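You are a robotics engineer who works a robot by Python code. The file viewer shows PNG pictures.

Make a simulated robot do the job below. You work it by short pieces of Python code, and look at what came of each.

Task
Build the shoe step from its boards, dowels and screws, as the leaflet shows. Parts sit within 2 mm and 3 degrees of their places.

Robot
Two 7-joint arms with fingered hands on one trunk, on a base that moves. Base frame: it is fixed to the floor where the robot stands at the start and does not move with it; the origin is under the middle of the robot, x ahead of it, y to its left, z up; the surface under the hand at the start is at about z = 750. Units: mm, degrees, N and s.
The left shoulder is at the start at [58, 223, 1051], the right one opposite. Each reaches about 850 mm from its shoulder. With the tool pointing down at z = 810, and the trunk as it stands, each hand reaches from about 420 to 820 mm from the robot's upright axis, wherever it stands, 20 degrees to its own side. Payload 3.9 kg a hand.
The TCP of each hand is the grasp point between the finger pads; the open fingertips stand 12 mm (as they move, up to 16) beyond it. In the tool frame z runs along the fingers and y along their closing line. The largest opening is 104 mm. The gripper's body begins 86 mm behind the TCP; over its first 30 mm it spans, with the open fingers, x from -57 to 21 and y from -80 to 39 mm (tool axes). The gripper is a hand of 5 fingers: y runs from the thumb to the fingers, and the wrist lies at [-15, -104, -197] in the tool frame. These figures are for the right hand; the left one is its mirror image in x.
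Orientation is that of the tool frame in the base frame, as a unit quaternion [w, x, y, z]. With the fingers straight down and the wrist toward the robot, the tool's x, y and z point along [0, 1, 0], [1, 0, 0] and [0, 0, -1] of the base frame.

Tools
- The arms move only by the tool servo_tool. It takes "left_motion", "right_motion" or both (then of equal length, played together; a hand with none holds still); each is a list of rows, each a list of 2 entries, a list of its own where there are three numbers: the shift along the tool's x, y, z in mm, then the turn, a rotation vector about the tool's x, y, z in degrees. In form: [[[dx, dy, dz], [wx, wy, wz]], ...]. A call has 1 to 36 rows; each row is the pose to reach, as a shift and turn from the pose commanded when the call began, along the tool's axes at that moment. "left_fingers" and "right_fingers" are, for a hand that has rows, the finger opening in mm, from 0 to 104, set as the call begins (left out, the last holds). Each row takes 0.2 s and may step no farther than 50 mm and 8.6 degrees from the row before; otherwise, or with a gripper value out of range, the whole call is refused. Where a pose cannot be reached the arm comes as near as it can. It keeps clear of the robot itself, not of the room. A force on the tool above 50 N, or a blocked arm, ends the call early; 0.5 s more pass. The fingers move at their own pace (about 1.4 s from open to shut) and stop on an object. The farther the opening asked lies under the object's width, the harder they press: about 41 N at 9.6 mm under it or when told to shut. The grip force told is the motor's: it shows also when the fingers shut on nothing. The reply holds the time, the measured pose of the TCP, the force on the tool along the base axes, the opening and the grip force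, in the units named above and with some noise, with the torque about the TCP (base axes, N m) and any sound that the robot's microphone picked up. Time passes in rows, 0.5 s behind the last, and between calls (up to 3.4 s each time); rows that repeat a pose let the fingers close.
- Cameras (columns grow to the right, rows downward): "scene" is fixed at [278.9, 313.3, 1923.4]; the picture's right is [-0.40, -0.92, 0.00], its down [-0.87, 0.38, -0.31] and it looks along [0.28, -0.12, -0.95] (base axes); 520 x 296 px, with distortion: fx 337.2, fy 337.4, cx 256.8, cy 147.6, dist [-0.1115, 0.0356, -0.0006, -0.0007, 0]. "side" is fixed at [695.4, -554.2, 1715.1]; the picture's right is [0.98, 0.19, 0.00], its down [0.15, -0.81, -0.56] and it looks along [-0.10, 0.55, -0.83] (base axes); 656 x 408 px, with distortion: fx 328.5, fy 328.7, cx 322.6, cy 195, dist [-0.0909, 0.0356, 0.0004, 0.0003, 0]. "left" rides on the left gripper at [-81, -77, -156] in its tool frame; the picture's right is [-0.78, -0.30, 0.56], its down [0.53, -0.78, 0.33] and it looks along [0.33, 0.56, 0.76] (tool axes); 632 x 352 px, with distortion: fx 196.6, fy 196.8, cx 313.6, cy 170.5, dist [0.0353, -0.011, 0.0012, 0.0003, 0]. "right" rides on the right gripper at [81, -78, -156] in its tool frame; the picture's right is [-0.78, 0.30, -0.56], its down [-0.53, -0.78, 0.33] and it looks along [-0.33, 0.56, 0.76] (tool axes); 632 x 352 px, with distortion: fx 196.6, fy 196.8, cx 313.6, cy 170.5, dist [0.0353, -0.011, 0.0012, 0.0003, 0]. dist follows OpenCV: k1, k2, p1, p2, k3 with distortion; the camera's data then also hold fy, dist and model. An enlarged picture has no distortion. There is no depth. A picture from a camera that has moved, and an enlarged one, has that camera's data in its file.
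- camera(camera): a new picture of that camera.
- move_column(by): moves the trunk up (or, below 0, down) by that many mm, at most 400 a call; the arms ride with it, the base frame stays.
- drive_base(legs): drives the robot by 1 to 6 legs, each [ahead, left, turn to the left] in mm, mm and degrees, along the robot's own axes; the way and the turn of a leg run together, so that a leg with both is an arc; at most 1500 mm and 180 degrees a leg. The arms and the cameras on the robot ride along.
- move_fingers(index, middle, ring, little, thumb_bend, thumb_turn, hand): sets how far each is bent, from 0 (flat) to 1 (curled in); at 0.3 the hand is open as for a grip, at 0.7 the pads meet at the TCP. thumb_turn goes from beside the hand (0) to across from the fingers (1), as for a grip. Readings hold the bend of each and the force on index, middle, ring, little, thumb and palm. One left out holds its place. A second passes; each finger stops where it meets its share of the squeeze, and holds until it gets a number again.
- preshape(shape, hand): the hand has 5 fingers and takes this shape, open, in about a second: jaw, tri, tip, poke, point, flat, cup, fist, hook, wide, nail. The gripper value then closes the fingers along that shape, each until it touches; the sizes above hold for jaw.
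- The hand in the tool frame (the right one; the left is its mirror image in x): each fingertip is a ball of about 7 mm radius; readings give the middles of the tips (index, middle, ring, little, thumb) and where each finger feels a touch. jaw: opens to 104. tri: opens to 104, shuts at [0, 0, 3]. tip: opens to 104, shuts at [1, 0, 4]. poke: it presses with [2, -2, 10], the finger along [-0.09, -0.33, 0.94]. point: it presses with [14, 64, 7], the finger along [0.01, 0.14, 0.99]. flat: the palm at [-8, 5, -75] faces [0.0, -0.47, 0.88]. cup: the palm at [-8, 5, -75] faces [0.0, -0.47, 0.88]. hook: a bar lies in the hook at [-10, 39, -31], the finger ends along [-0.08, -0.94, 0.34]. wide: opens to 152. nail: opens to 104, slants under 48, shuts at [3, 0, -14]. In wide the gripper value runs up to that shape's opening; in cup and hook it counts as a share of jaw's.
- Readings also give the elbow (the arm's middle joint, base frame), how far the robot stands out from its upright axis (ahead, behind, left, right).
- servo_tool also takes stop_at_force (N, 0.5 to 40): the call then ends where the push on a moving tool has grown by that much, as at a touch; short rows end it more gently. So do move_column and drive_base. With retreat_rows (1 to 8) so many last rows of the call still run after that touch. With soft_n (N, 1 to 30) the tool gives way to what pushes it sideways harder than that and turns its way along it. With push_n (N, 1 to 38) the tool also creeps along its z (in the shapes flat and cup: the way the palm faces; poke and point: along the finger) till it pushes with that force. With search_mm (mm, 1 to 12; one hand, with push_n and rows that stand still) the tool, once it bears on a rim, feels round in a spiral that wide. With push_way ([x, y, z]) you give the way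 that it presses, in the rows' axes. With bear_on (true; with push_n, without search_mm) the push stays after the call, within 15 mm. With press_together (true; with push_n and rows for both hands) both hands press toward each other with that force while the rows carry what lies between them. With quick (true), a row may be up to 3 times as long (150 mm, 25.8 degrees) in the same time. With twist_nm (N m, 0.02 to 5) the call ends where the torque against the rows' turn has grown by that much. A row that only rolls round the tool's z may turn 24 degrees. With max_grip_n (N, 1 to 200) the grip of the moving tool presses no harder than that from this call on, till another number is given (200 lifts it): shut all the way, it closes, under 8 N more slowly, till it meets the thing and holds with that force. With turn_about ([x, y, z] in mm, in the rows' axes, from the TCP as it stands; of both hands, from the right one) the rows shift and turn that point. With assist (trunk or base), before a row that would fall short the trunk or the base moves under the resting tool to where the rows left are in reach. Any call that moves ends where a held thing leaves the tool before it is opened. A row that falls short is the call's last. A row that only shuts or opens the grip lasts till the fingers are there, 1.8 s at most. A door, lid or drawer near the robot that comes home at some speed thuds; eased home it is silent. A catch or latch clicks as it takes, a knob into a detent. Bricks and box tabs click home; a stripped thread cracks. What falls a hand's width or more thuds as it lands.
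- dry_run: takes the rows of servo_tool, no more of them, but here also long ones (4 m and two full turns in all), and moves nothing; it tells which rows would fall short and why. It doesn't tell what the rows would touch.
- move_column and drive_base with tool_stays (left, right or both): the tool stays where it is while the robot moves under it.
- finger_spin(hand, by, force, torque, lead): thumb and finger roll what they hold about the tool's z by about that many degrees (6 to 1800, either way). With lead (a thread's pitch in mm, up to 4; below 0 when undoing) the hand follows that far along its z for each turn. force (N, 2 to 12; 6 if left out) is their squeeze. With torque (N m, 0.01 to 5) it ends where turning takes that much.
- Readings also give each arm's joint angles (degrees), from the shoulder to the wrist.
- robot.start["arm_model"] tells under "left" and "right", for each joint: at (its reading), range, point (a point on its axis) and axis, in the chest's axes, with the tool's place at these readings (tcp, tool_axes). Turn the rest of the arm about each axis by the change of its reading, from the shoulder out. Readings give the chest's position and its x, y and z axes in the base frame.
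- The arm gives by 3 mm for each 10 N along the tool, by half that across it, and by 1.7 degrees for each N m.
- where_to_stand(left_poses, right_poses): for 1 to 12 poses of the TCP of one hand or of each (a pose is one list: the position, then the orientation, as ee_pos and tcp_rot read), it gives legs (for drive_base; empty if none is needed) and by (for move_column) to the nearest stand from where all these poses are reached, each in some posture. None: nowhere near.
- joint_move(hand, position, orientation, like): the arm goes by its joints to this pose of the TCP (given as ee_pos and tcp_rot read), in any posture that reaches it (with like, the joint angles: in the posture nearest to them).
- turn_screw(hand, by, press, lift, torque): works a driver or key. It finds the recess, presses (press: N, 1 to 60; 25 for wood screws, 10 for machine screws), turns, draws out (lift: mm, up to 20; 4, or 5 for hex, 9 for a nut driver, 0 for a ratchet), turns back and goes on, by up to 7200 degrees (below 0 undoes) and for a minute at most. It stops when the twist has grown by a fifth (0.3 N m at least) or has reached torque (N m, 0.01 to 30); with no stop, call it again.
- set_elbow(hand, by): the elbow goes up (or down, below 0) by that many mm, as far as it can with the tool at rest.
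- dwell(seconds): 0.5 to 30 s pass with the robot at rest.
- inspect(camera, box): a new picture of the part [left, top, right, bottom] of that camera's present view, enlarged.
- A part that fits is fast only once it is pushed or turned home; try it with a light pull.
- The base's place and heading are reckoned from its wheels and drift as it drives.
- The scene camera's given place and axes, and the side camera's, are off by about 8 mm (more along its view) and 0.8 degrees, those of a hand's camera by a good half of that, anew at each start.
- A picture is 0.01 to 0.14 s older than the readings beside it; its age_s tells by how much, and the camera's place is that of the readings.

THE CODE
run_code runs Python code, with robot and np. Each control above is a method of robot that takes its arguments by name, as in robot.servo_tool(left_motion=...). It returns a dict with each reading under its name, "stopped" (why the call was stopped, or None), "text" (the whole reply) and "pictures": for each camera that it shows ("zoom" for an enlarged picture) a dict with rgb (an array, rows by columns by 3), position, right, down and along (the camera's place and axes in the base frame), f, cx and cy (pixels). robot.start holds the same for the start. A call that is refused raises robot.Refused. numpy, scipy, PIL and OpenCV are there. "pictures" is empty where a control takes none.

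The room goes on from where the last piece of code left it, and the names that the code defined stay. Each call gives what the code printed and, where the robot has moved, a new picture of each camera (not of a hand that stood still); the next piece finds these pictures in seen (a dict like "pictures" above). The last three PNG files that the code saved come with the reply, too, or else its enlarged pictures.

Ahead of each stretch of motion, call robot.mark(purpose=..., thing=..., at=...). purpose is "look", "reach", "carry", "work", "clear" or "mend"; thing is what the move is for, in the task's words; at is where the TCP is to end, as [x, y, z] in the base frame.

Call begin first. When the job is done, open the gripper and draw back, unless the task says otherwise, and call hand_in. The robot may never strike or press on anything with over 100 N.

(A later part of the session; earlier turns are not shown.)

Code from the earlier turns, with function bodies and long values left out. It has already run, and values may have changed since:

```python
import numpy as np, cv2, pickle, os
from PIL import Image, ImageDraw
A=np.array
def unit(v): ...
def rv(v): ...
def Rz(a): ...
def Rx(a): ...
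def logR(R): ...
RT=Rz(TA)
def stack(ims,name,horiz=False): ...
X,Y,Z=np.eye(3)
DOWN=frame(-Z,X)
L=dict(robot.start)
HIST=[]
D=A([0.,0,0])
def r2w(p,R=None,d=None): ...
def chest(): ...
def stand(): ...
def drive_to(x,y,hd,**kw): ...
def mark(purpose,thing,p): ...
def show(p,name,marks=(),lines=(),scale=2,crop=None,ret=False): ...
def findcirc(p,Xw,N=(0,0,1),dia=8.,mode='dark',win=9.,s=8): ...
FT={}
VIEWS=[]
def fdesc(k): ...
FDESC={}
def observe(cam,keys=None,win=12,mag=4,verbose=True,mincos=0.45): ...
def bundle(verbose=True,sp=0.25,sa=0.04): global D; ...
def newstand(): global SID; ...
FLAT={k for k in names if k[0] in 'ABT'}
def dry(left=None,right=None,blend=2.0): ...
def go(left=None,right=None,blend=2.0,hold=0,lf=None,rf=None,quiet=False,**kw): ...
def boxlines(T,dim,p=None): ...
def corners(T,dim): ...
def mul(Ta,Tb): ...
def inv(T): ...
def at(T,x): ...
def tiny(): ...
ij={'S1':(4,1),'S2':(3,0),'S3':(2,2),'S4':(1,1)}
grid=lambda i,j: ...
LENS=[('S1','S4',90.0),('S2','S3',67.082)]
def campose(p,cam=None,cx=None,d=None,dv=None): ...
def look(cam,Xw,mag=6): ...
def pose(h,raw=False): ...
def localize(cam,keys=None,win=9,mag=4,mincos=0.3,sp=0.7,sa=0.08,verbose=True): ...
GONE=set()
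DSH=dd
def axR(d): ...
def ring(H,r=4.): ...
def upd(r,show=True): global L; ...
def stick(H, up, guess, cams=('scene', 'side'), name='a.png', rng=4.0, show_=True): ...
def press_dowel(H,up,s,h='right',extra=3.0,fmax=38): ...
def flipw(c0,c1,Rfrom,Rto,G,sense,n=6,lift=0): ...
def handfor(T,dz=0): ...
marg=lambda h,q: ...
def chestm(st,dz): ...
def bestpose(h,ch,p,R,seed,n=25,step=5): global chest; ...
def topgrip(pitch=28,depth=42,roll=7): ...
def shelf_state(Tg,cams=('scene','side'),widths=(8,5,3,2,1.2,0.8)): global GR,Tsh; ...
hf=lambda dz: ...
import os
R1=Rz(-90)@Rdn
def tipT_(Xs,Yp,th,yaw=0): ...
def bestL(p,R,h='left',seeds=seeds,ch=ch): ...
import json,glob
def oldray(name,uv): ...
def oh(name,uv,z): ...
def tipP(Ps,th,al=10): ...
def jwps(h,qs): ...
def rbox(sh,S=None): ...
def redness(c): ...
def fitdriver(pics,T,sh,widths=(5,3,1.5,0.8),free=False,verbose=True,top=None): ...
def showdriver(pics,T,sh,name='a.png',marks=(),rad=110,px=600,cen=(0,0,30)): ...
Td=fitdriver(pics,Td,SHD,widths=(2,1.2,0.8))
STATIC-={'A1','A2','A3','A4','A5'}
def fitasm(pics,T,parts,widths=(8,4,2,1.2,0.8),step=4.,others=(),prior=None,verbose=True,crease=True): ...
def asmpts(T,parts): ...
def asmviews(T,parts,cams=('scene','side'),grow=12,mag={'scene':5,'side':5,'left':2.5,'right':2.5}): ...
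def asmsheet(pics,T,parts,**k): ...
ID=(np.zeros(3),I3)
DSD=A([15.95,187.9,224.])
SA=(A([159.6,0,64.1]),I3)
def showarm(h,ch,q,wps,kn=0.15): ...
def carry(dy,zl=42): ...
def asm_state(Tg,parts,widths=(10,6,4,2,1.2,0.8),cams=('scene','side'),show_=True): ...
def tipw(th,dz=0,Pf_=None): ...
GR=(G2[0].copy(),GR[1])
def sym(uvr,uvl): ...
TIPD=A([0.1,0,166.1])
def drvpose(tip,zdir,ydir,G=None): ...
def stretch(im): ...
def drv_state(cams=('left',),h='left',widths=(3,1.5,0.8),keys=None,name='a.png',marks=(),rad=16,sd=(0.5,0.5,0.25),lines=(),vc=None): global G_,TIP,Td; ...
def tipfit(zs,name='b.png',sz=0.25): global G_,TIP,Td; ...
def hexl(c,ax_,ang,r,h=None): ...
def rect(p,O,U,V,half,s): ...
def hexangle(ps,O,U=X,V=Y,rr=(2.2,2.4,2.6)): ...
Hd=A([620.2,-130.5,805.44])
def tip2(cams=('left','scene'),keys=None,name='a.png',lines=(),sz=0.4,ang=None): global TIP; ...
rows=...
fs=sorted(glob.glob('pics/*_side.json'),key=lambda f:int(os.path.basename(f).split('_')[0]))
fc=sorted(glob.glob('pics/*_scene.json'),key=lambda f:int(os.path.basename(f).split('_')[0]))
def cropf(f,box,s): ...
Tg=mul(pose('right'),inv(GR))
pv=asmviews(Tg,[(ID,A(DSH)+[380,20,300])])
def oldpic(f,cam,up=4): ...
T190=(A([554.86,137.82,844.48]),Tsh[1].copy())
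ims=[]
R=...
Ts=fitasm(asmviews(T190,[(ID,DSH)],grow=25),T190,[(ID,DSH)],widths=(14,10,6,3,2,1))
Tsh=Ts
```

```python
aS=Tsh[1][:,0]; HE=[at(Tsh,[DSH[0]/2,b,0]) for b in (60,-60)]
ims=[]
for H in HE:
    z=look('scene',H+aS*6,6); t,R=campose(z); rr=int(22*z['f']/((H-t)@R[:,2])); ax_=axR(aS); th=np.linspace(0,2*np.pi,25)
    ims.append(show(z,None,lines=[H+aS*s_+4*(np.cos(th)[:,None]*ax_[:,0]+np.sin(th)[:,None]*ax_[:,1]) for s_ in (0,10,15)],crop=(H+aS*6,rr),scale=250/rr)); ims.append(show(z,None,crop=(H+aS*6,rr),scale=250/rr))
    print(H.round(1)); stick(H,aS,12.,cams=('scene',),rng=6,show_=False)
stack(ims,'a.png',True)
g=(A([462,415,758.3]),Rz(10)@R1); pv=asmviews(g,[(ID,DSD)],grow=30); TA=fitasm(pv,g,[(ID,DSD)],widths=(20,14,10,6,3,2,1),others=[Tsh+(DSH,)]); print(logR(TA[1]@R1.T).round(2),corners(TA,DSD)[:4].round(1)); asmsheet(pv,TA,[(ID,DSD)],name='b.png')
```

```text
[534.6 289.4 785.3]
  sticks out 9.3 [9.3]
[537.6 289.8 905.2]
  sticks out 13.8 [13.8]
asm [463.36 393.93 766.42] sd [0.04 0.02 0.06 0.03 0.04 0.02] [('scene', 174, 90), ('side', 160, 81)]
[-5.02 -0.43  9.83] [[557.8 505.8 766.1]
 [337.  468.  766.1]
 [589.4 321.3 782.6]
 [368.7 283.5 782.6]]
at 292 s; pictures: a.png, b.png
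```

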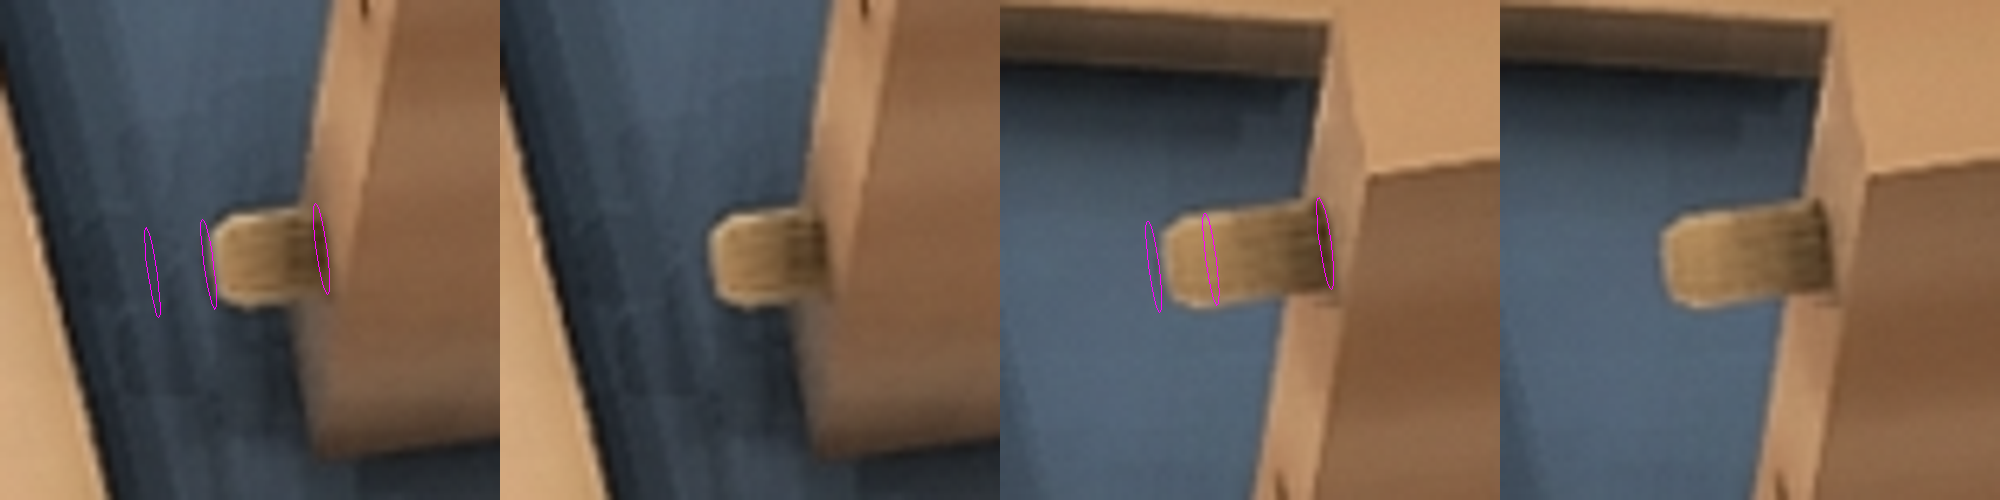

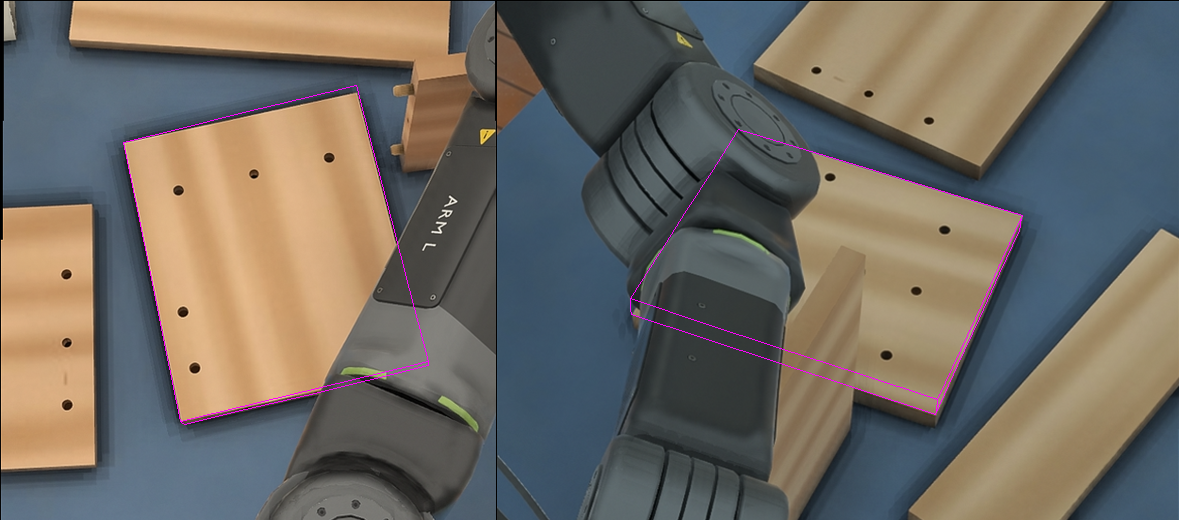

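```python
p,R=pose('left'); mark('carry','screw',p+[0,0,68]); GONE=set(GONE)|{'S4'}
go(left=[(p+[-0.8,0,12],R,5),(p+[-1,0,68],R,12)],blend=1.5,hold=1)
drv_state(keys=['S1','S2','S3','B1','B2','B3','B4','B5'],name='t.png'); ims=[]
for c in ('left','scene','side'):
    cpt=at(Td,TIPD+[0,0,20]); z=look(c,cpt,6); t,R_=campose(z); rr=int(36*z['f']/((cpt-t)@R_[:,2]))
    ims.append(show(z,None,marks=[at(Td,TIPD+[0,0,s_]) for s_ in (-2.8,37.2,47.2)],crop=(cpt,rr),scale=300/rr))
stack(ims,'a.png',True); os.remove('t.png'); print(r2w(L['left_elbow']).round())
```

```text
t=293.8 stopped=None | left joints allow a turn about the tool's z of: [10.0, -120.0]
  L [ 618.1 -131.9 1028.5] z [ 0.01 -0.02 -1.  ] y [-0.1  -0.99  0.01] F [-0.1  0.6 -3.5] M [0.03 0.   0.  ] gap 26.3 grip 41.0 q [ 99   1 -43  39  72 -87 -33]
  loc left ['S1', 'S2', 'B2', 'B3', 'B4', 'B5'] dv [ 0.37  0.46 -0.15 -0.14 -0.07 -0.05] rms 0.10 max 0.28
driver [ 616.61 -132.06 1035.95] z [ 0.02  0.01 -1.  ] y [-0.21 -0.98 -0.01] sd [0.06 0.08 0.08 0.09 0.06 0.25] [('left', 135, 95)] 
  driver in tool [-1.6  1.3 -7.6] [ 1.32 -0.15  6.71] tip in tool [ -1.7  -2.6 158.4] tip [ 619.22 -130.81  869.87]
[ 483.  198. 1096.]
at 294 s; pictures: scene, left, side, a.png
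```

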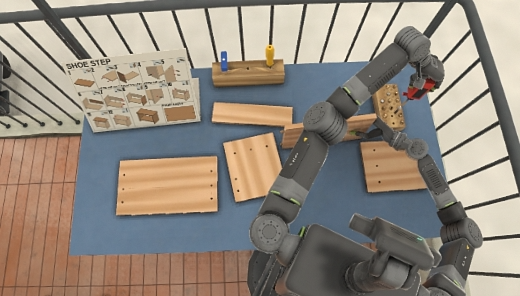

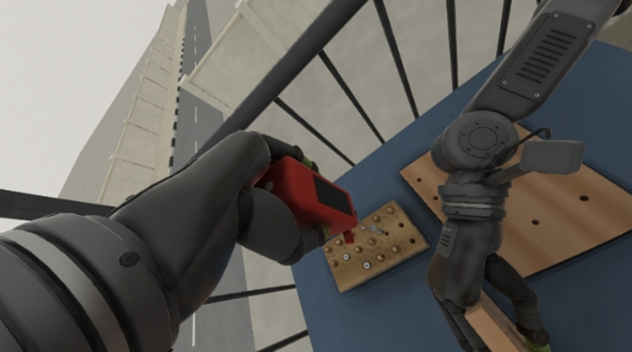

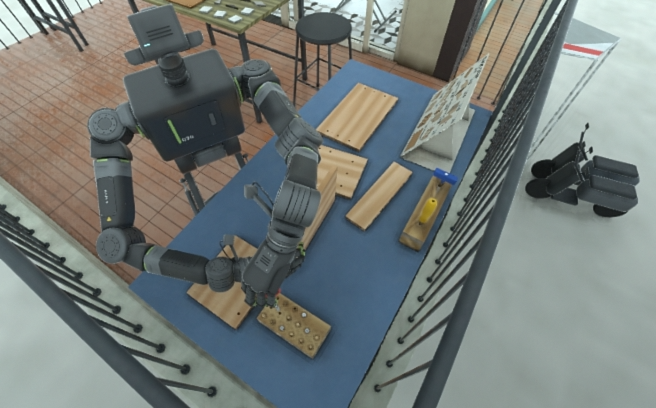

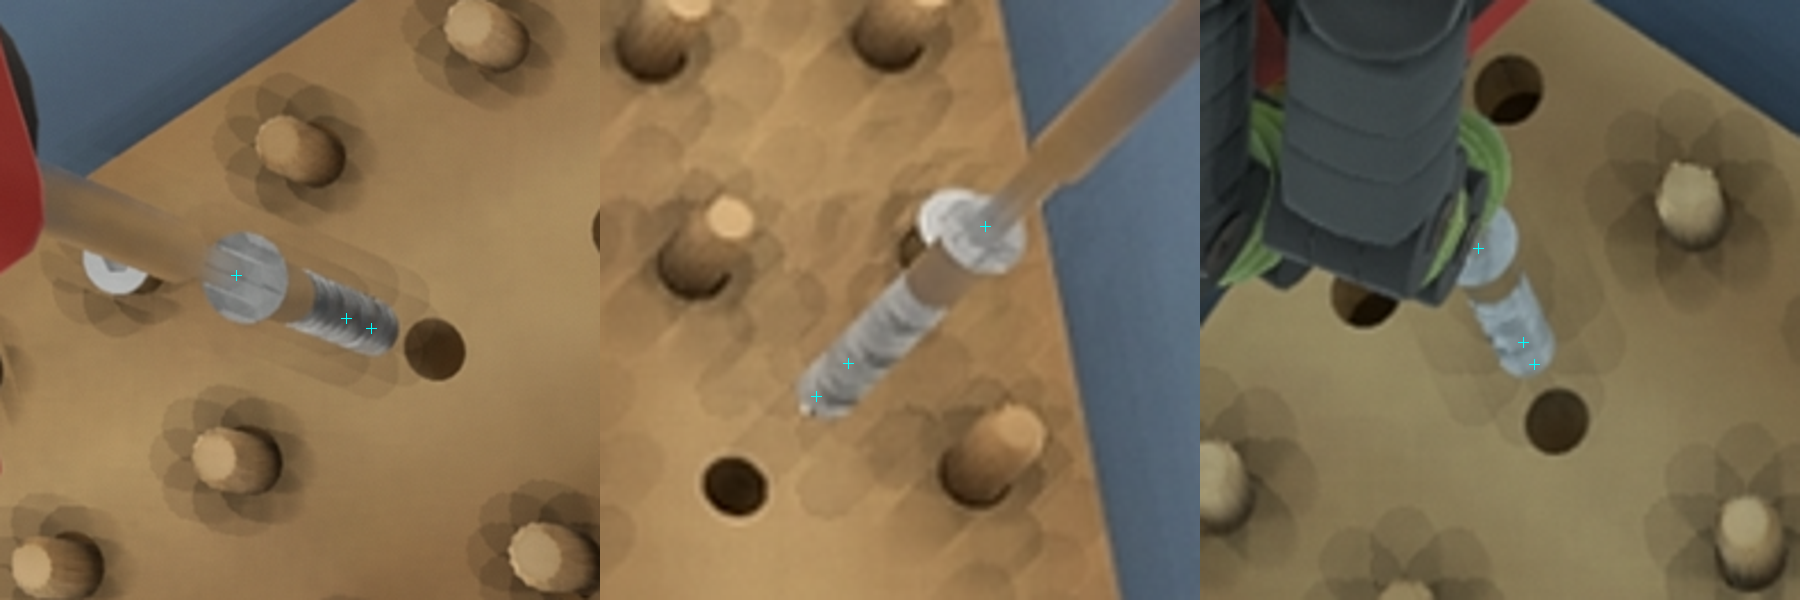

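```python
p,R=pose('left')
wl=[(A([640,-90,1062.]),Rz(-78)@DOWN,22,7),(A([685,70,1075.]),Rz(-45)@DOWN,32,7),(A([675,280,1075.]),Rz(-20)@DOWN,32,7),(A([633,384,1070.]),Rz(-10)@DOWN,28,7)]
showarm('left',chest(),L['left_joint angles'],[pose('left')]+[w[:2] for w in wl],kn=0.02)
r=dry(left=wl)
if 'every row' in r['text']:
    mark('carry','screw',wl[-1][0]); go(left=wl); print(r2w(L['left_elbow']).round())
    mark('mend','shelf',[530,392,1010]); drive_to(86,362,0,tool_stays='right'); newstand()
    for h in ('left','right'): o=observe(h,win=14,mag=4,mincos=0.3,verbose=False); print(h,list(o))
    bundle(sp=0.7,sa=0.08,verbose=False); print(D,stand(),r2w(L['right_elbow']).round())
    Tsh=asm_state(Tsh,[(ID,DSH)]); GR=mul(inv(Tsh),pose('right')); print(logR(Tsh[1]@(Rx(90)@R1).T).round(1),GR[0].round(1))
```

```text
[ 618. -131. 1028.] [100   1 -45  39  74 -86 -33] marg 24 elbow [ 485.  200. 1094.] wrist [ 641.  -26. 1224.] rail 204
   [ 640.  -90. 1062.] [101   9 -48  51  70 -88 -12] marg 27 elbow [ 505.  238. 1099.] wrist [ 633.   15. 1259.] rail 258
   [ 685.   70. 1075.] [ 98  34 -50  80  65 -95  21] marg 20 elbow [ 532.  374. 1083.] wrist [ 622.  154. 1272.] rail 244
   [ 675.  280. 1075.] [  97   65  -50  102   71 -101   37] marg 14 elbow [ 481.  543. 1082.] wrist [ 582.  330. 1272.] rail 257
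   [ 633.  384. 1070.] [  97   84  -49  112   78 -101   41] marg 14 elbow [ 409.  623. 1083.] wrist [ 533.  417. 1267.] rail 296
  worst 0.0
rows 21 every row is in reach
left fingertips at the last pose, as now bent (base frame): [[747.0, 109.0, 1069.0], [760.0, 126.0, 1069.0], [761.0, 146.0, 1074.0], [770.0, 158.0, 1086.0], [712.0, 145.0, 1072.0]]
t=298.4 stopped=None | left joints allow a turn about the tool's z of: [100.0, -20.0]
  L [ 632.1  383.1 1072.5] z [ 0.01  0.   -1.  ] y [ 0.98 -0.18  0.01] F [ 0.4  0.4 -2.9] M [-0.02  0.02  0.01] gap 26.3 grip 40.7 q [  85   81  -35  112   76 -104   40]
[ 417.  617. 1075.]
Traceback (most recent call last):
  File "code138", line 7, in <module>
    mark('mend','shelf',[530,392,1010]); drive_to(86,362,0,tool_stays='right'); newstand()
                                         ~~~~~~~~^^^^^^^^^^^^^^^^^^^^^^^^^^^^^
TypeError: unsupported operand type(s) for -: 'float' and 'tuple'
at 298 s; pictures: scene, left, side
```

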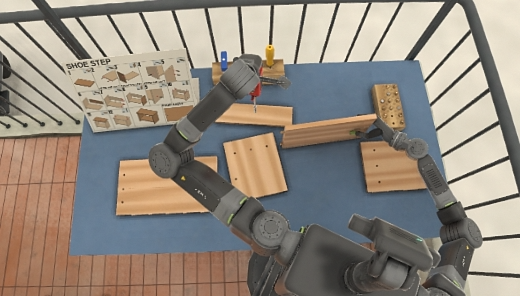

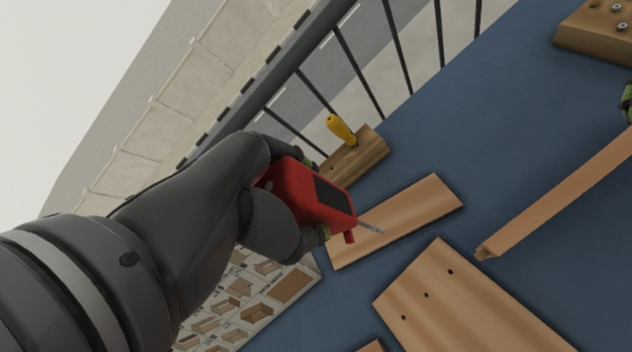

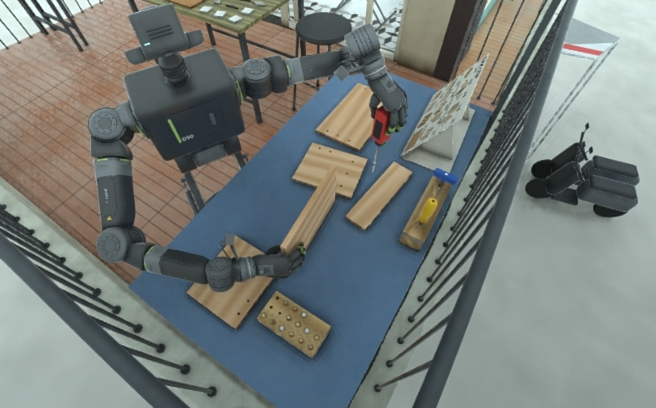

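```python
TsA=TA; TA=float(np.degrees(np.arctan2(RT[1,0],RT[0,0]))); print(TA,stand())
g=(A([463,396,758.3]),Rz(9.8)@R1); pv=asmviews(g,[(ID,DSD)],grow=15); TsA=fitasm(pv,g,[(ID,DSD)],widths=(10,6,3,2,1),others=[Tsh+(DSH,)],prior=lambda t,R:np.concatenate([[(t[2]-758.3)/0.02],R[:2,0]/0.0002])); print(logR(TsA[1]@R1.T).round(2))
HL={'A1':[-8,60,-64.1],'A2':[-8,0,-64.1],'A3':[-8,-60,-64.1],'A4':[-8,-76.1,30.8],'A5':[-8,-76.1,74.8]}
for k,v in HL.items():
    P=at(TsA,v); got=[]
    for c in ('scene','side'):
        f=findcirc(look(c,P,6),P,dia=7.5 if k=='A2' else 8.1,win=9)
        if f is not None and f[3]<0.2: got.append(f[1])
    print(k,P.round(2),[(g_-P).round(2) for g_ in got]); FT[k]=np.mean(got,0) if got else P
STATIC|={'A1','A2','A3','A4','A5'}
mark('mend','shelf',[530,392,1010]); drive_to(86,362,0,tool_stays='right'); newstand()
for h in ('left','right'): o=observe(h,win=14,mag=4,mincos=0.3,verbose=False); print(h,list(o))
bundle(sp=0.7,sa=0.08,verbose=False); print(D,stand(),r2w(L['right_elbow']).round())
Tsh=asm_state(Tsh,[(ID,DSH)]); GR=mul(inv(Tsh),pose('right')); print(logR(Tsh[1]@(Rx(90)@R1).T).round(1),GR[0].round(1))
```

```text
-21.200000000000003 [ 50.22 197.87 -30.08]
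asm [463.5  394.19 758.54] sd [0.01 0.02 0.03 0.02 0.02 0.01] [('scene', 216, 206), ('side', 273, 222)]
[-0.07  0.06  9.87]
A1 [536.85 345.93 766.53] [array([-0.08,  0.11,  0.  ]), array([ 0.02, -0.49,  0.  ])]
A2 [526.69 405.06 766.46] [array([ 0.04, -0.12,  0.  ]), array([ 0.06, -0.16,  0.  ])]
A3 [516.52 464.2  766.4 ] [array([-0.01,  0.09,  0.  ]), array([ 0.01, -0.24,  0.  ])]
A4 [420.27 463.99 766.5 ] [array([-0.11,  0.03,  0.  ]), array([ 0.26, -0.49,  0.  ])]
A5 [376.9  456.54 766.55] [array([ 0.04, -0.53,  0.  ])]
t=303.9 stopped=None | 
  L [ 498.2  811.1 1073.9] z [ 0.01  0.   -1.  ] y [0.94 0.34 0.01] F [-0.2  0.3 -3.1] M [-0.   -0.02  0.01] gap 25.8 grip 41.2 q [  85   81  -35  112   76 -104   40]
  R [555.3  41.6 843.3] z [ 0.02  0.9  -0.44] y [0.97 0.09 0.23] F [ 0.7 -0.4  0. ] M [ 0.02 -0.05  0.06] gap 7.7 grip 41.0 q [ 16  76 -25  92 164 -42 -38]
stand [ 84.58 360.89   0.22]
left ['T1', 'T2', 'T3', 'T4', 'T5']
right ['A1', 'A2', 'A3', 'A4', 'A5', 'T4', 'T5', 'T6']
[-1.36 -0.35 -0.2 ] [ 84.16 362.6    0.3 ] [ 163. -176.  987.]
asm [551.4 138.4 844.6] sd [0.01 0.02 0.02 0.01 0.01 0.01] [('scene', 361, 308), ('side', 276, 258)]
[0.  0.2 4.5] [-93.9   0.5   3.3]
at 304 s; pictures: scene, right, left, side, a.png
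```

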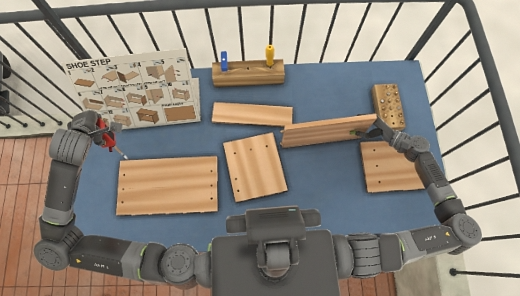

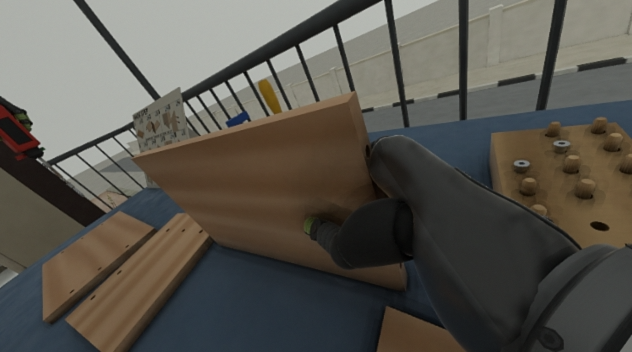

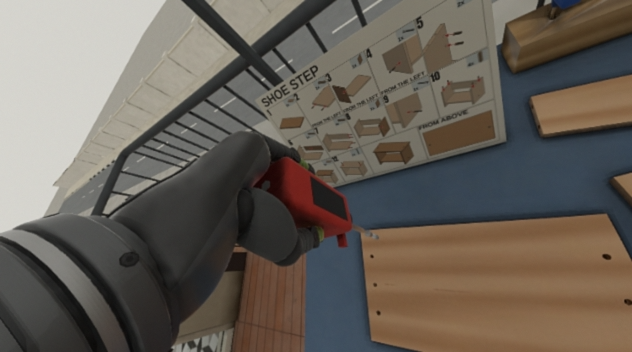

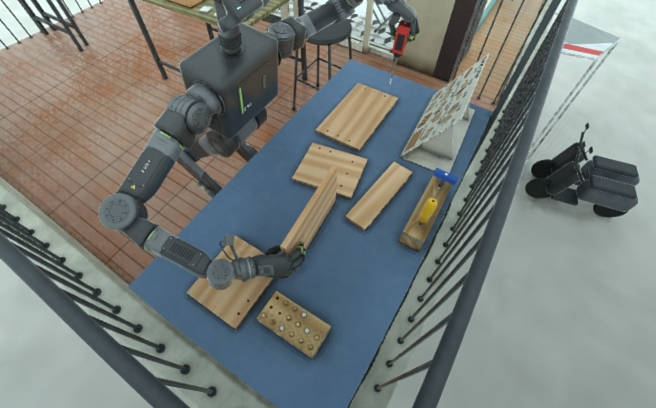

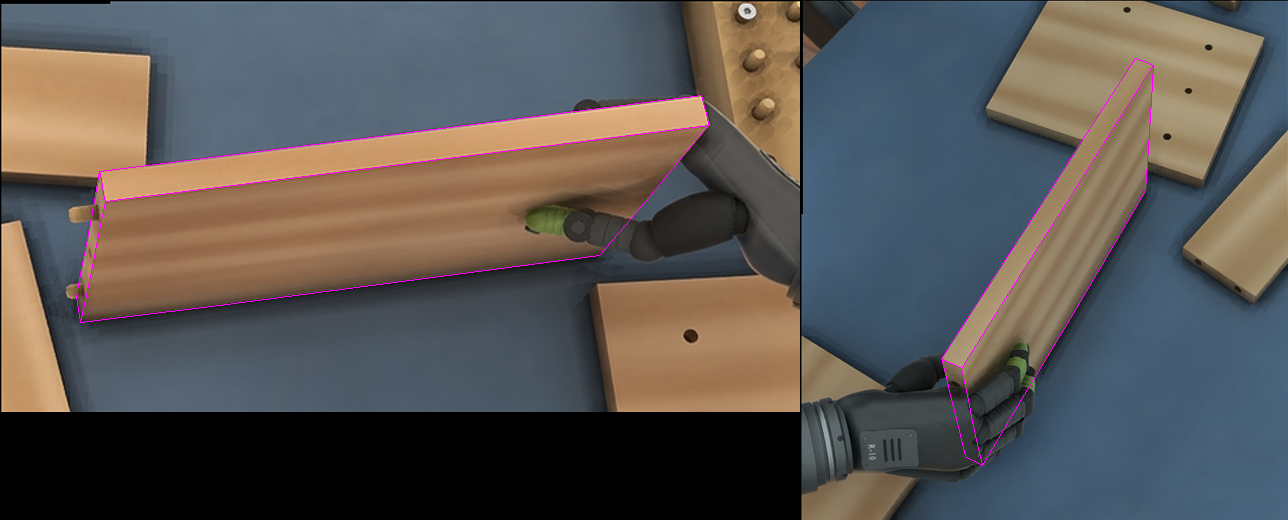

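```python
HA=[FT['A1'].copy(),FT['A2'].copy(),FT['A3'].copy()]
alA=np.degrees(np.arctan2(-(HA[2]-HA[0])[0],(HA[2]-HA[0])[1])); print(alA,np.linalg.norm(HA[2]-HA[0]))
Rdn=Rz(alA)@R1; Thome=((HA[0]+HA[2])/2+[0,0,DSH[0]/2],Rdn)
Pc=at(Tsh,[DSH[0]/2,93.85,0]); print(Pc)
def shp(P,th,al): R=Rz(al)@Rx(th)@R1; return A(P,float)-R@A([DSH[0]/2,93.85,0]),R
u=Rz(4.5)@-Y; Pe=at(Thome,[DSH[0]/2,93.85,0])
seq=[(Pc+u*4,85,4.5,1.5,14),(Pc+u*14,72,4.5,2,22),(Pc+u*26,58,4.5,2,22),(Pc+u*36,44,5,2,22),(Pc+u*40,30,6,2,22),(Pc+u*36+[0,0,12],18,7,3,22),(Pc+u*16+[0,0,34],7,9,3.5,20),(Pe+[0,0,23],0,alA,3.5,14)]
wr=[]
for P,th,al_,dz,v in seq:
    p,R=mul(shp(P,th,al_),GR); wr.append((p+[0,0,dz],R,v,5.))
print([w[0].round().tolist() for w in wr]); r=dry(right=wr)
def shelf_state(Tg,cams=('scene','side'),widths=(8,5,3,2,1.2,0.8),show_=False):
    global Tsh,GR
    pics=asmviews(Tg,[(ID,DSH)],cams); Tsh=fitasm(pics,Tg,[(ID,DSH)],widths=widths)
    GR=mul(inv(Tsh),pose('right')); tf=at(Tsh,[DSH[0]/2+9.3,60,0]); tn=at(Tsh,[DSH[0]/2+13.8,-60,0])
    print('grip',GR[0].round(1),'rot err',logR(Tsh[1]@Rdn.T).round(2),'front tip-hole',(tf-HA[0]).round(2),'back tip-hole',(tn-HA[2]).round(2),'gaps',[round(at(Tsh,[DSH[0]/2,b,0])[2]-HA[1][2],2) for b in (94,-94)])
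    asmsheet(pics,Tsh,[(ID,DSH)]) if show_ else tiny()
if 'every row' in r['text']:
    go(right=wr,blend=1.5,hold=1); shelf_state(mul(pose('right'),inv(GR)),widths=(14,10,6,3,2,1.2,0.8),show_=True)
```

```text
112.89335785441551 79.26637304877227
[538.97 289.56 750.88]
[[555.0, 50.0, 867.0], [553.0, 71.0, 918.0], [550.0, 105.0, 962.0], [548.0, 150.0, 994.0], [543.0, 208.0, 1012.0], [537.0, 266.0, 1028.0], [527.0, 335.0, 1043.0], [728.0, 147.0, 1039.0]]
rows 42 every row is in reach
right fingertips at the last pose, as now bent (base frame): [[728.0, -110.0, 1031.0], [743.0, -109.0, 1038.0], [756.0, -109.0, 1049.0], [762.0, -107.0, 1067.0], [737.0, -134.0, 1035.0]]
t=313.4 stopped=None | right joints allow a turn about the tool's z of: [280.0, 0.0]
  R [ 729.1  148.7 1037. ] z [ 0.36  0.26 -0.9 ] y [-0.59  0.81 -0.01] F [-1.4  0.3 -1.1] M [-0.    0.04  0.  ] gap 8.0 grip 41.2 q [ 106   22  -60   25  109 -107 -119]
asm [736.87 155.9  942.59] sd [0.02 0.01 0.04 0.01 0.01 0.01] [('scene', 329, 293), ('side', 200, 185)]
grip [-95.    0.5   2.9] rot err [ 2.82 -5.7   0.69] front tip-hole [44.51 21.88 21.32] back tip-hole [8.55 5.48 4.8 ] gaps [np.float64(36.17), np.float64(15.39)]
at 313 s; pictures: scene, right, side, a.png
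```

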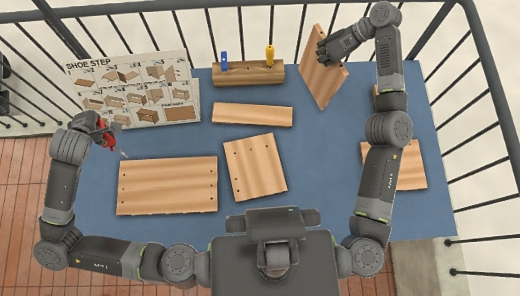

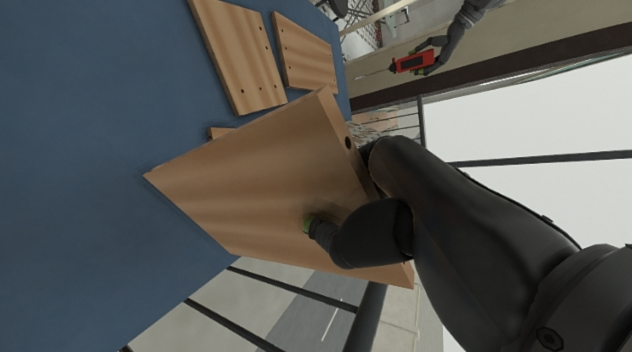

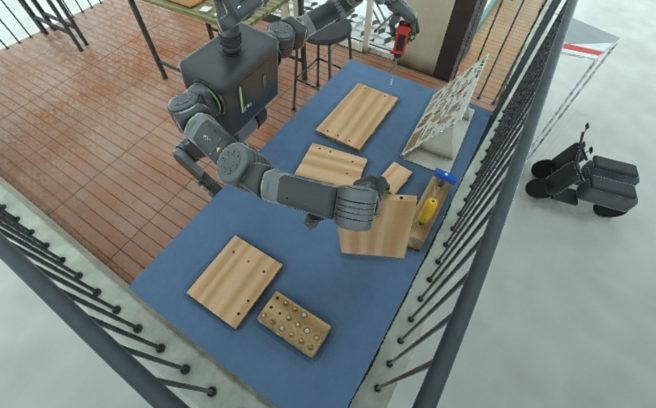

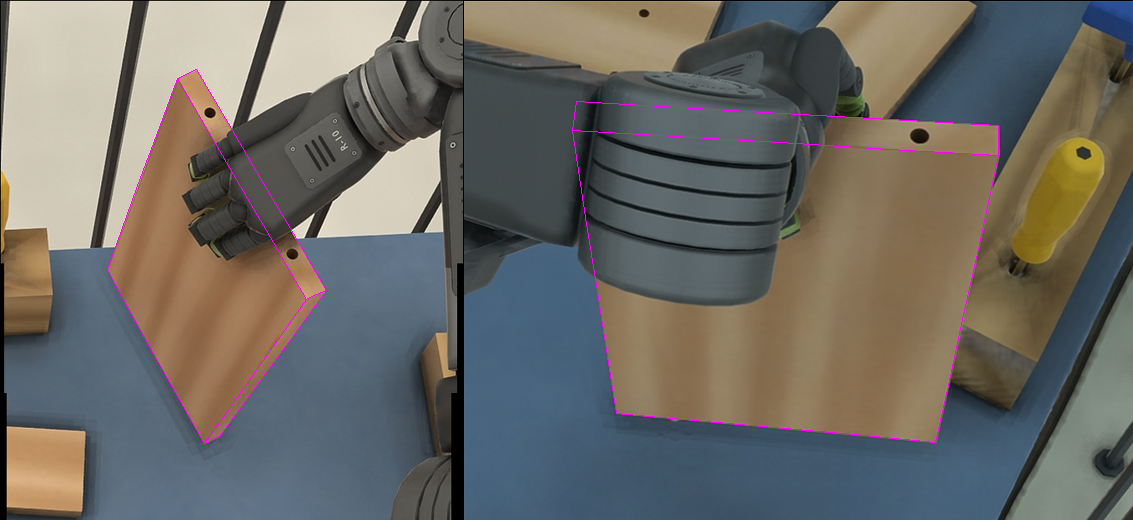

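```python
def retire(keys,tmax):
    for k in keys:
        ko='o%s_%d'%(k,tmax); used=False
        for v in VIEWS:
            if k in v['obs'] and (v.get('t') or 0)<=tmax: v['obs'][ko]=v['obs'].pop(k); used=True
        if used:
            FT[ko]=FT[k].copy(); FDESC[ko]=fdesc(k)
            if k in FLAT: (FLAT.add if isinstance(FLAT,set) else FLAT.append)(ko)
        for i,l in enumerate(LENS): LENS[i]=tuple(ko if (x==k and used) else x for x in l)
print(FLAT,LENS)
for k,v in zip(('A1','A2','A3','A4','A5'),([830.2,134.2,766.4],[770.2,134.4,766.4],[710.2,134.5,766.4],[694,39.5,766.4],[694,-4.5,766.4])): FT[k]=A(v)
retire(['A1','A2','A3','A4','A5'],290)
for k,v in HL.items(): FT[k]=at(TsA,v)
for c in ('scene','side'): print(list(observe(c,keys=['A1','A2','A3','A4','A5'],win=9,mag=6,verbose=False)))
bundle(sp=0.7,sa=0.08,verbose=1)
print({k:FT[k].round(2) for k in HL})
DRL=A([303.2,79.6,15.95]); cr=A([(727,537),(689,237),(610,247),(648,547.)]); d=unit([*(cr[0]-cr[1]),0]); g=(A([*cr.mean(0),758.3]),np.stack([d,np.cross(Z,d),Z],1))
TRL=fitasm(asmviews(g,[(ID,DRL)]),g,[(ID,DRL)],widths=(6,3,2,1),others=[Tsh+(DSH,)]); print((TRL[0]-g[0]).round(1),logR(TRL[1]@g[1].T).round(2))
```

```text
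{'B5', 'B3', 'A1', 'A3', 'B1', 'T2', 'B2', 'A2', 'B4', 'T5', 'T6', 'A5', 'T1', 'T4', 'T3', 'A4'} [('S1', 'S4', 90.0), ('S2', 'S3', 67.082)]
['A1', 'A2', 'A3', 'A4', 'A5']
['A2', 'A3', 'A4', 'A5']
cost 1223.2 ZB 766.25 +-0.49 D [-1.09 -0.27 -0.14]
  scene [ -1.3   -3.39 -19.26   0.37  -0.2    0.8 ] +- [0.88 0.87 0.88 0.02 0.03 0.07]
  side [-2.59  1.88  8.29  0.22 -0.23  0.05] +- [0.99 0.63 0.78 0.01 0.04 0.06]
  left [ 0.35 -0.17  0.19 -0.08 -0.21 -0.47] +- [0.38 0.38 0.62 0.04 0.04 0.04]
  right [-3.97 -4.52 10.35  0.05 -0.15  0.77] +- [0.46 0.44 0.62 0.03 0.03 0.04]
   left 5 291.5 6 rms 1.03 max 2.78 [ 1.35  0.15  2.07  0.14 -0.07 -0.23]
   left 5 293.8 6 rms 1.12 max 3.07 [ 1.08  0.98  1.26 -0.01 -0.07 -0.2 ]
   left 6 303.9 5 rms 0.03 max 0.07 [-0.38  1.09  0.59 -0.24 -0.15 -0.06]
   right 6 303.9 8 rms 0.07 max 0.13 [-0.2  -1.8   0.09  0.05 -0.1  -0.11]
   scene 6 313.4 5 rms 0.04 max 0.13 
   side 6 313.4 4 rms 0.10 max 0.18 
{'A1': array([536.82, 345.99, 766.24]), 'A2': array([526.67, 405.06, 766.24]), 'A3': array([516.61, 464.18, 766.26]), 'A4': array([420.26, 464.03, 766.22]), 'A5': array([376.83, 456.56, 766.22])}
asm [668.9  392.56 758.02] sd [0.04 0.04 0.09 0.05 0.05 0.02] [('scene', 269, 249), ('side', 103, 96)]
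[ 0.4  0.6 -0.3] [0.06 0.05 0.06]
at 313 s; pictures: 1195_zoom.png, 1196_zoom.png, 1197_zoom.png
```

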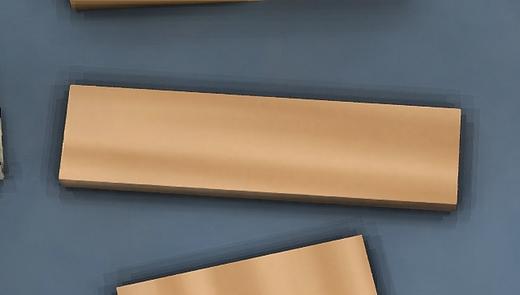

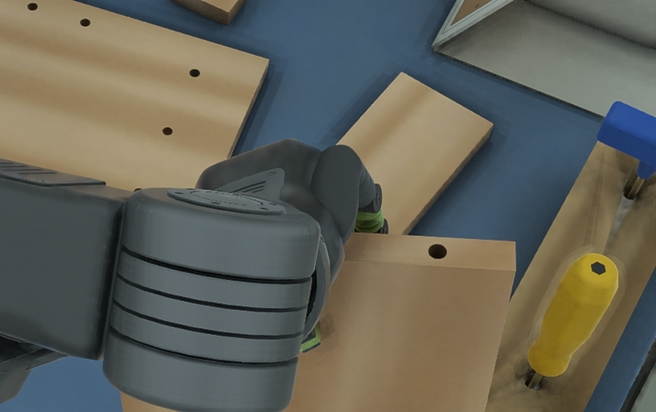

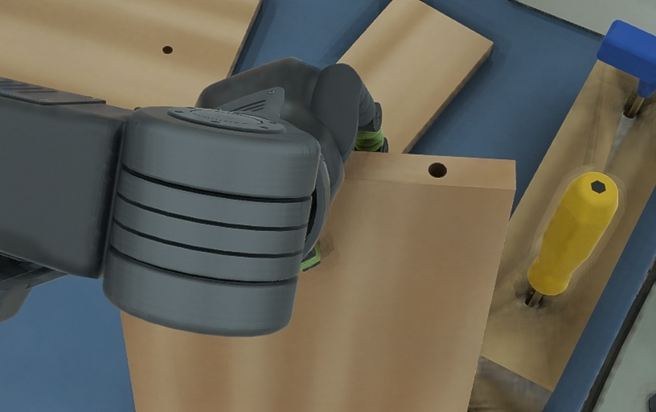

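```python
retire(['S1','S2','S3','S4'],150)
for k in ij: FT[k]=grid(*ij[k])
STATIC-={'S1','S2','S3','S4'}
bundle(sp=0.7,sa=0.08,verbose=1); print({k:FT[k].round(2) for k in list(HL)+['S1','S2','S3','S4']})
HA=[FT['A1'].copy(),FT['A2'].copy(),FT['A3'].copy()]
alA=np.degrees(np.arctan2(-(HA[2]-HA[0])[0],(HA[2]-HA[0])[1])); print(alA,np.linalg.norm(HA[2]-HA[0]))
Rdn=Rz(alA)@R1; Thome=((HA[0]+HA[2])/2+[0,0,DSH[0]/2],Rdn)
shelf_state(Tsh,widths=(3,2,1.2,0.8))
hf=lambda dz:mul((Thome[0]+[0,0,dz],Rdn),GR)
p0,R0=pose('right'); pe,Re=hf(23); wv=logR(Re@R0.T); print(p0,pe,wv,Re[:,2])
wr=[(p0+[-14,8,14],rv(wv*.06)@R0,14,6),(A([600,270,1056.]),rv(wv*.55)@R0,30,7),(pe+[6,-14,14],rv(wv*.95)@R0,30,7),(pe,Re,10,4)]
showarm('right',chest(),L['right_joint angles'],[pose('right')]+[w[:2] for w in wr],kn=0.03); r=dry(right=wr); tiny()
```

```text
cost 119.5 ZB 766.14 +-0.47 D [ 0.69 -1.05  0.12]
  scene [ -1.15  -3.48 -18.84   0.36  -0.21   0.81] +- [0.84 0.83 0.83 0.02 0.03 0.06]
  side [-2.71  1.88  8.75  0.22 -0.22  0.06] +- [0.94 0.61 0.74 0.01 0.04 0.06]
  left [ 0.1  -0.46  0.18 -0.09 -0.2  -0.4 ] +- [0.36 0.36 0.56 0.04 0.03 0.04]
  right [-4.02 -4.66 10.45  0.04 -0.15  0.78] +- [0.43 0.41 0.57 0.03 0.03 0.03]
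   left 5 291.5 6 rms 0.02 max 0.03 [ 0.34 -0.64  1.08  0.06  0.01 -0.01]
   left 5 293.8 6 rms 0.03 max 0.06 [ 0.    0.15  0.23 -0.05  0.01 -0.01]
   left 6 303.9 5 rms 0.04 max 0.08 [ 0.42  0.45  0.69 -0.02 -0.02 -0.  ]
   right 6 303.9 8 rms 0.02 max 0.05 [ 0.07 -0.95 -0.19  0.03 -0.01  0.  ]
   scene 6 313.4 5 rms 0.06 max 0.10 
   side 6 313.4 4 rms 0.08 max 0.13 
{'A1': array([536.93, 346.05, 766.13]), 'A2': array([526.72, 405.09, 766.13]), 'A3': array([516.62, 464.2 , 766.15]), 'A4': array([420.37, 464.07, 766.11]), 'A5': array([377.  , 456.61, 766.11]), 'S1': array([ 708.91, -130.65,  805.39]), 'S2': array([ 679.45, -100.82,  805.2 ]), 'S3': array([ 649.31, -160.74,  805.29]), 'S4': array([ 619.26, -130.48,  805.54])}
9.750577075763411 119.88722873819859
asm [736.94 155.83 942.5 ] sd [0.02 0.01 0.04 0.01 0.01 0.01] [('scene', 324, 289), ('side', 198, 162)]
grip [-94.8   2.9   0.2] rot err [ -3.1   -6.62 103.71] front tip-hole [ 270.61 -158.46   23.1 ] back tip-hole [ 181.94 -323.84    5.35] gaps [np.float64(36.09), np.float64(15.32)]
[ 730.26  152.08 1036.99] [ 527.09  402.27 1035.49] [   3.1     6.62 -103.71] [ 0.14 -0.32 -0.94]
   [ 730.  152. 1037.] [ 106   21  -61   24  109 -107 -119] marg 8 elbow [ 444.   39. 1127.] wrist [ 731.   25. 1221.] rail 216
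   [ 716.  160. 1051.] [ 103   29  -59   43  111 -101 -104] marg 14 elbow [ 430.   -0. 1110.] wrist [ 705.   33. 1235.] rail 232
   [ 600.  270. 1056.] [106  42 -68 108  85 -74  -8] marg 36 elbow [ 391.  -63. 1114.] wrist [ 501.  190. 1240.] rail 271
   [ 533.  388. 1049.] [121  13 -82 107  73 -97  58] marg 18 elbow [ 434.   87. 1200.] wrist [ 413.  387. 1238.] rail 394
   [ 527.  402. 1035.] [121   9 -84 105  73 -99  65] marg 16 elbow [ 435.  110. 1204.] wrist [ 408.  412. 1225.] rail 396
  worst 0.0
rows 19 every row is in reach
right fingertips at the last pose, as now bent (base frame): [[650.0, 189.0, 1027.0], [648.0, 173.0, 1033.0], [645.0, 158.0, 1043.0], [644.0, 149.0, 1059.0], [625.0, 185.0, 1030.0]]
at 313 s; pictures: scene, side
```

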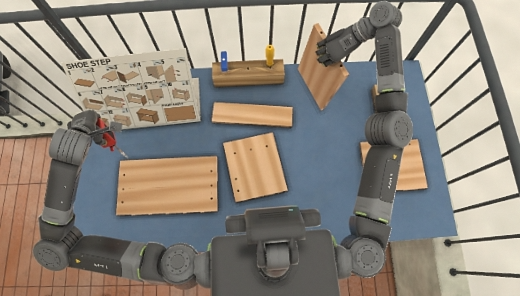

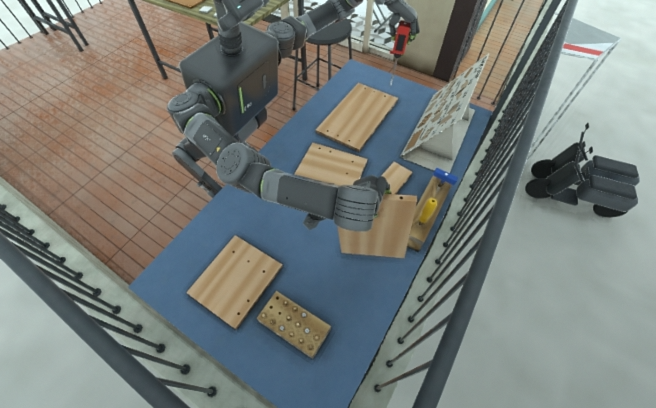

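```python
mark('mend','shelf',hf(0)[0]); go(right=wr,hold=2); localize('right',keys=['A4','A5','T4','T5','T6','K','B1','B2'],mincos=0.2); shelf_state(mul(pose('right'),inv(GR)),widths=(10,6,3,2,1.2,0.8),show_=True)
```

```text
t=317.7 stopped=None | right joints allow a turn about the tool's z of: [70.0, -150.0]
  R [ 524.6  400.4 1033.7] z [ 0.15 -0.32 -0.94] y [0.92 0.39 0.01] F [-0.1 -0.6 -0.6] M [-0.04  0.01  0.02] gap 8.3 grip 41.0 q [122   9 -84 106  73 -99  65]
  loc right ['A4', 'A5', 'T4'] dv [ 0.32 -1.19  1.01  0.02  0.09  0.1 ] rms 0.02 max 0.03
asm [527.97 401.18 938.67] sd [0.02 0.03 0.05 0.02 0.01 0.01] [('scene', 143, 124), ('side', 300, 222)]
grip [-95.1   1.2   1.3] rot err [-0.65 -0.42 -1.17] front tip-hole [ 1.05 -6.05 12.41] back tip-hole [ 3.71 -5.57  6.41] gaps [np.float64(22.13), np.float64(19.81)]
at 318 s; pictures: scene, right, side, a.png
```

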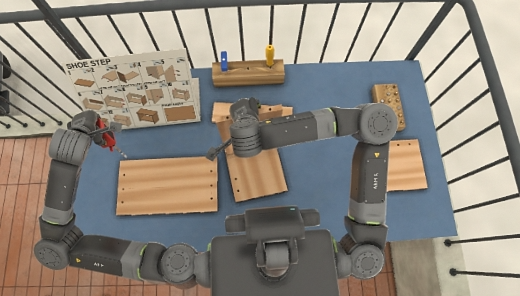

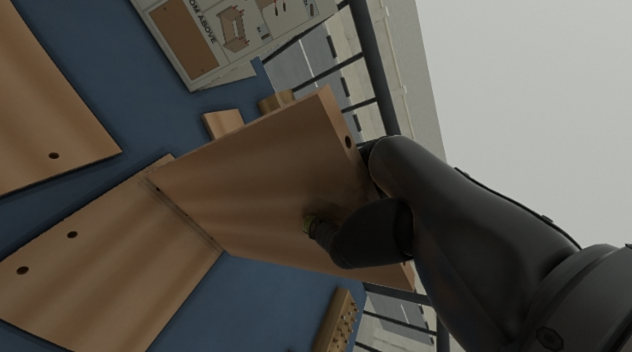

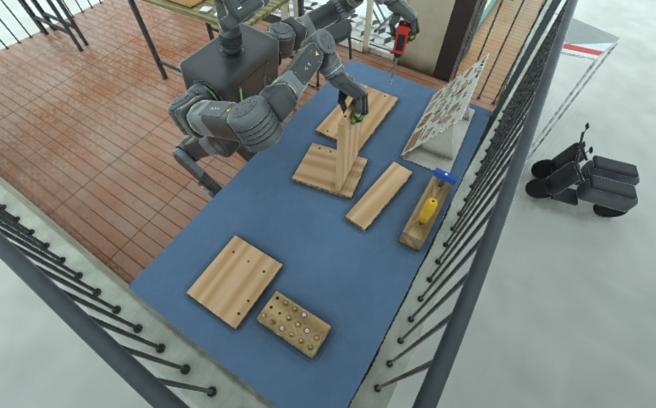

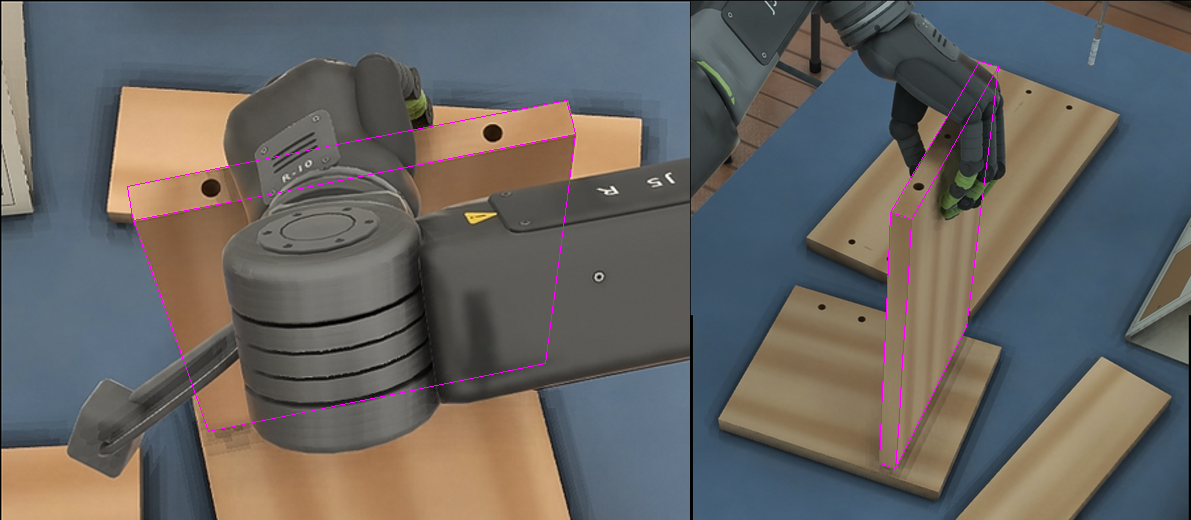

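```python
KR=['A4','A5','T4','T5','T6','K','B1','B2']
shelf_state(Tsh,cams=('scene','side','right'),widths=(2,1.2,0.8))
p,R=hf(16.2); print(p-pose('right')[0],logR(R@pose('right')[1].T))
go(right=[(p,R,4,1.0)],blend=1,hold=2); localize('right',keys=KR,mincos=0.2); shelf_state(mul(pose('right'),inv(GR)),cams=('scene','side','right'),widths=(3,2,1.2,0.8))
```

```text
asm [527.96 401.37 938.72] sd [0.02 0.02 0.04 0.01 0.01 0.01] [('scene', 141, 117), ('side', 300, 209), ('right', 261, 170)]
grip [-95.    1.2   1.2] rot err [-0.54 -0.44 -1.13] front tip-hole [ 1.13 -5.55 12.34] back tip-hole [ 3.71 -5.08  6.56] gaps [np.float64(22.0), np.float64(20.02)]
[-0.44  2.83 -4.79] [0.54 0.44 1.13]
t=318.9 stopped=None | right joints allow a turn about the tool's z of: [70.0, -150.0]
  R [ 525.   404.6 1027.9] z [ 0.14 -0.31 -0.94] y [0.92 0.4  0.01] F [0.7 1.2 0.2] M [-0.04 -0.01  0.01] gap 8.3 grip 40.9 q [121  10 -84 106  73 -98  65]
  loc right ['A4', 'A5', 'T4'] dv [ 1.08  0.33  0.4  -0.04  0.09 -0.01] rms 0.02 max 0.03
asm [526.19 404.89 933.61] sd [0.01 0.02 0.03 0.01 0.01 0.01] [('scene', 144, 134), ('side', 302, 235), ('right', 261, 192)]
grip [-95.1   1.3   1.1] rot err [-0.07  0.22 -0.3 ] front tip-hole [-1.61 -0.56  6.62] back tip-hole [-0.79 -0.31  2.04] gaps [np.float64(15.94), np.float64(15.83)]
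at 319 s; pictures: scene, right, side
```

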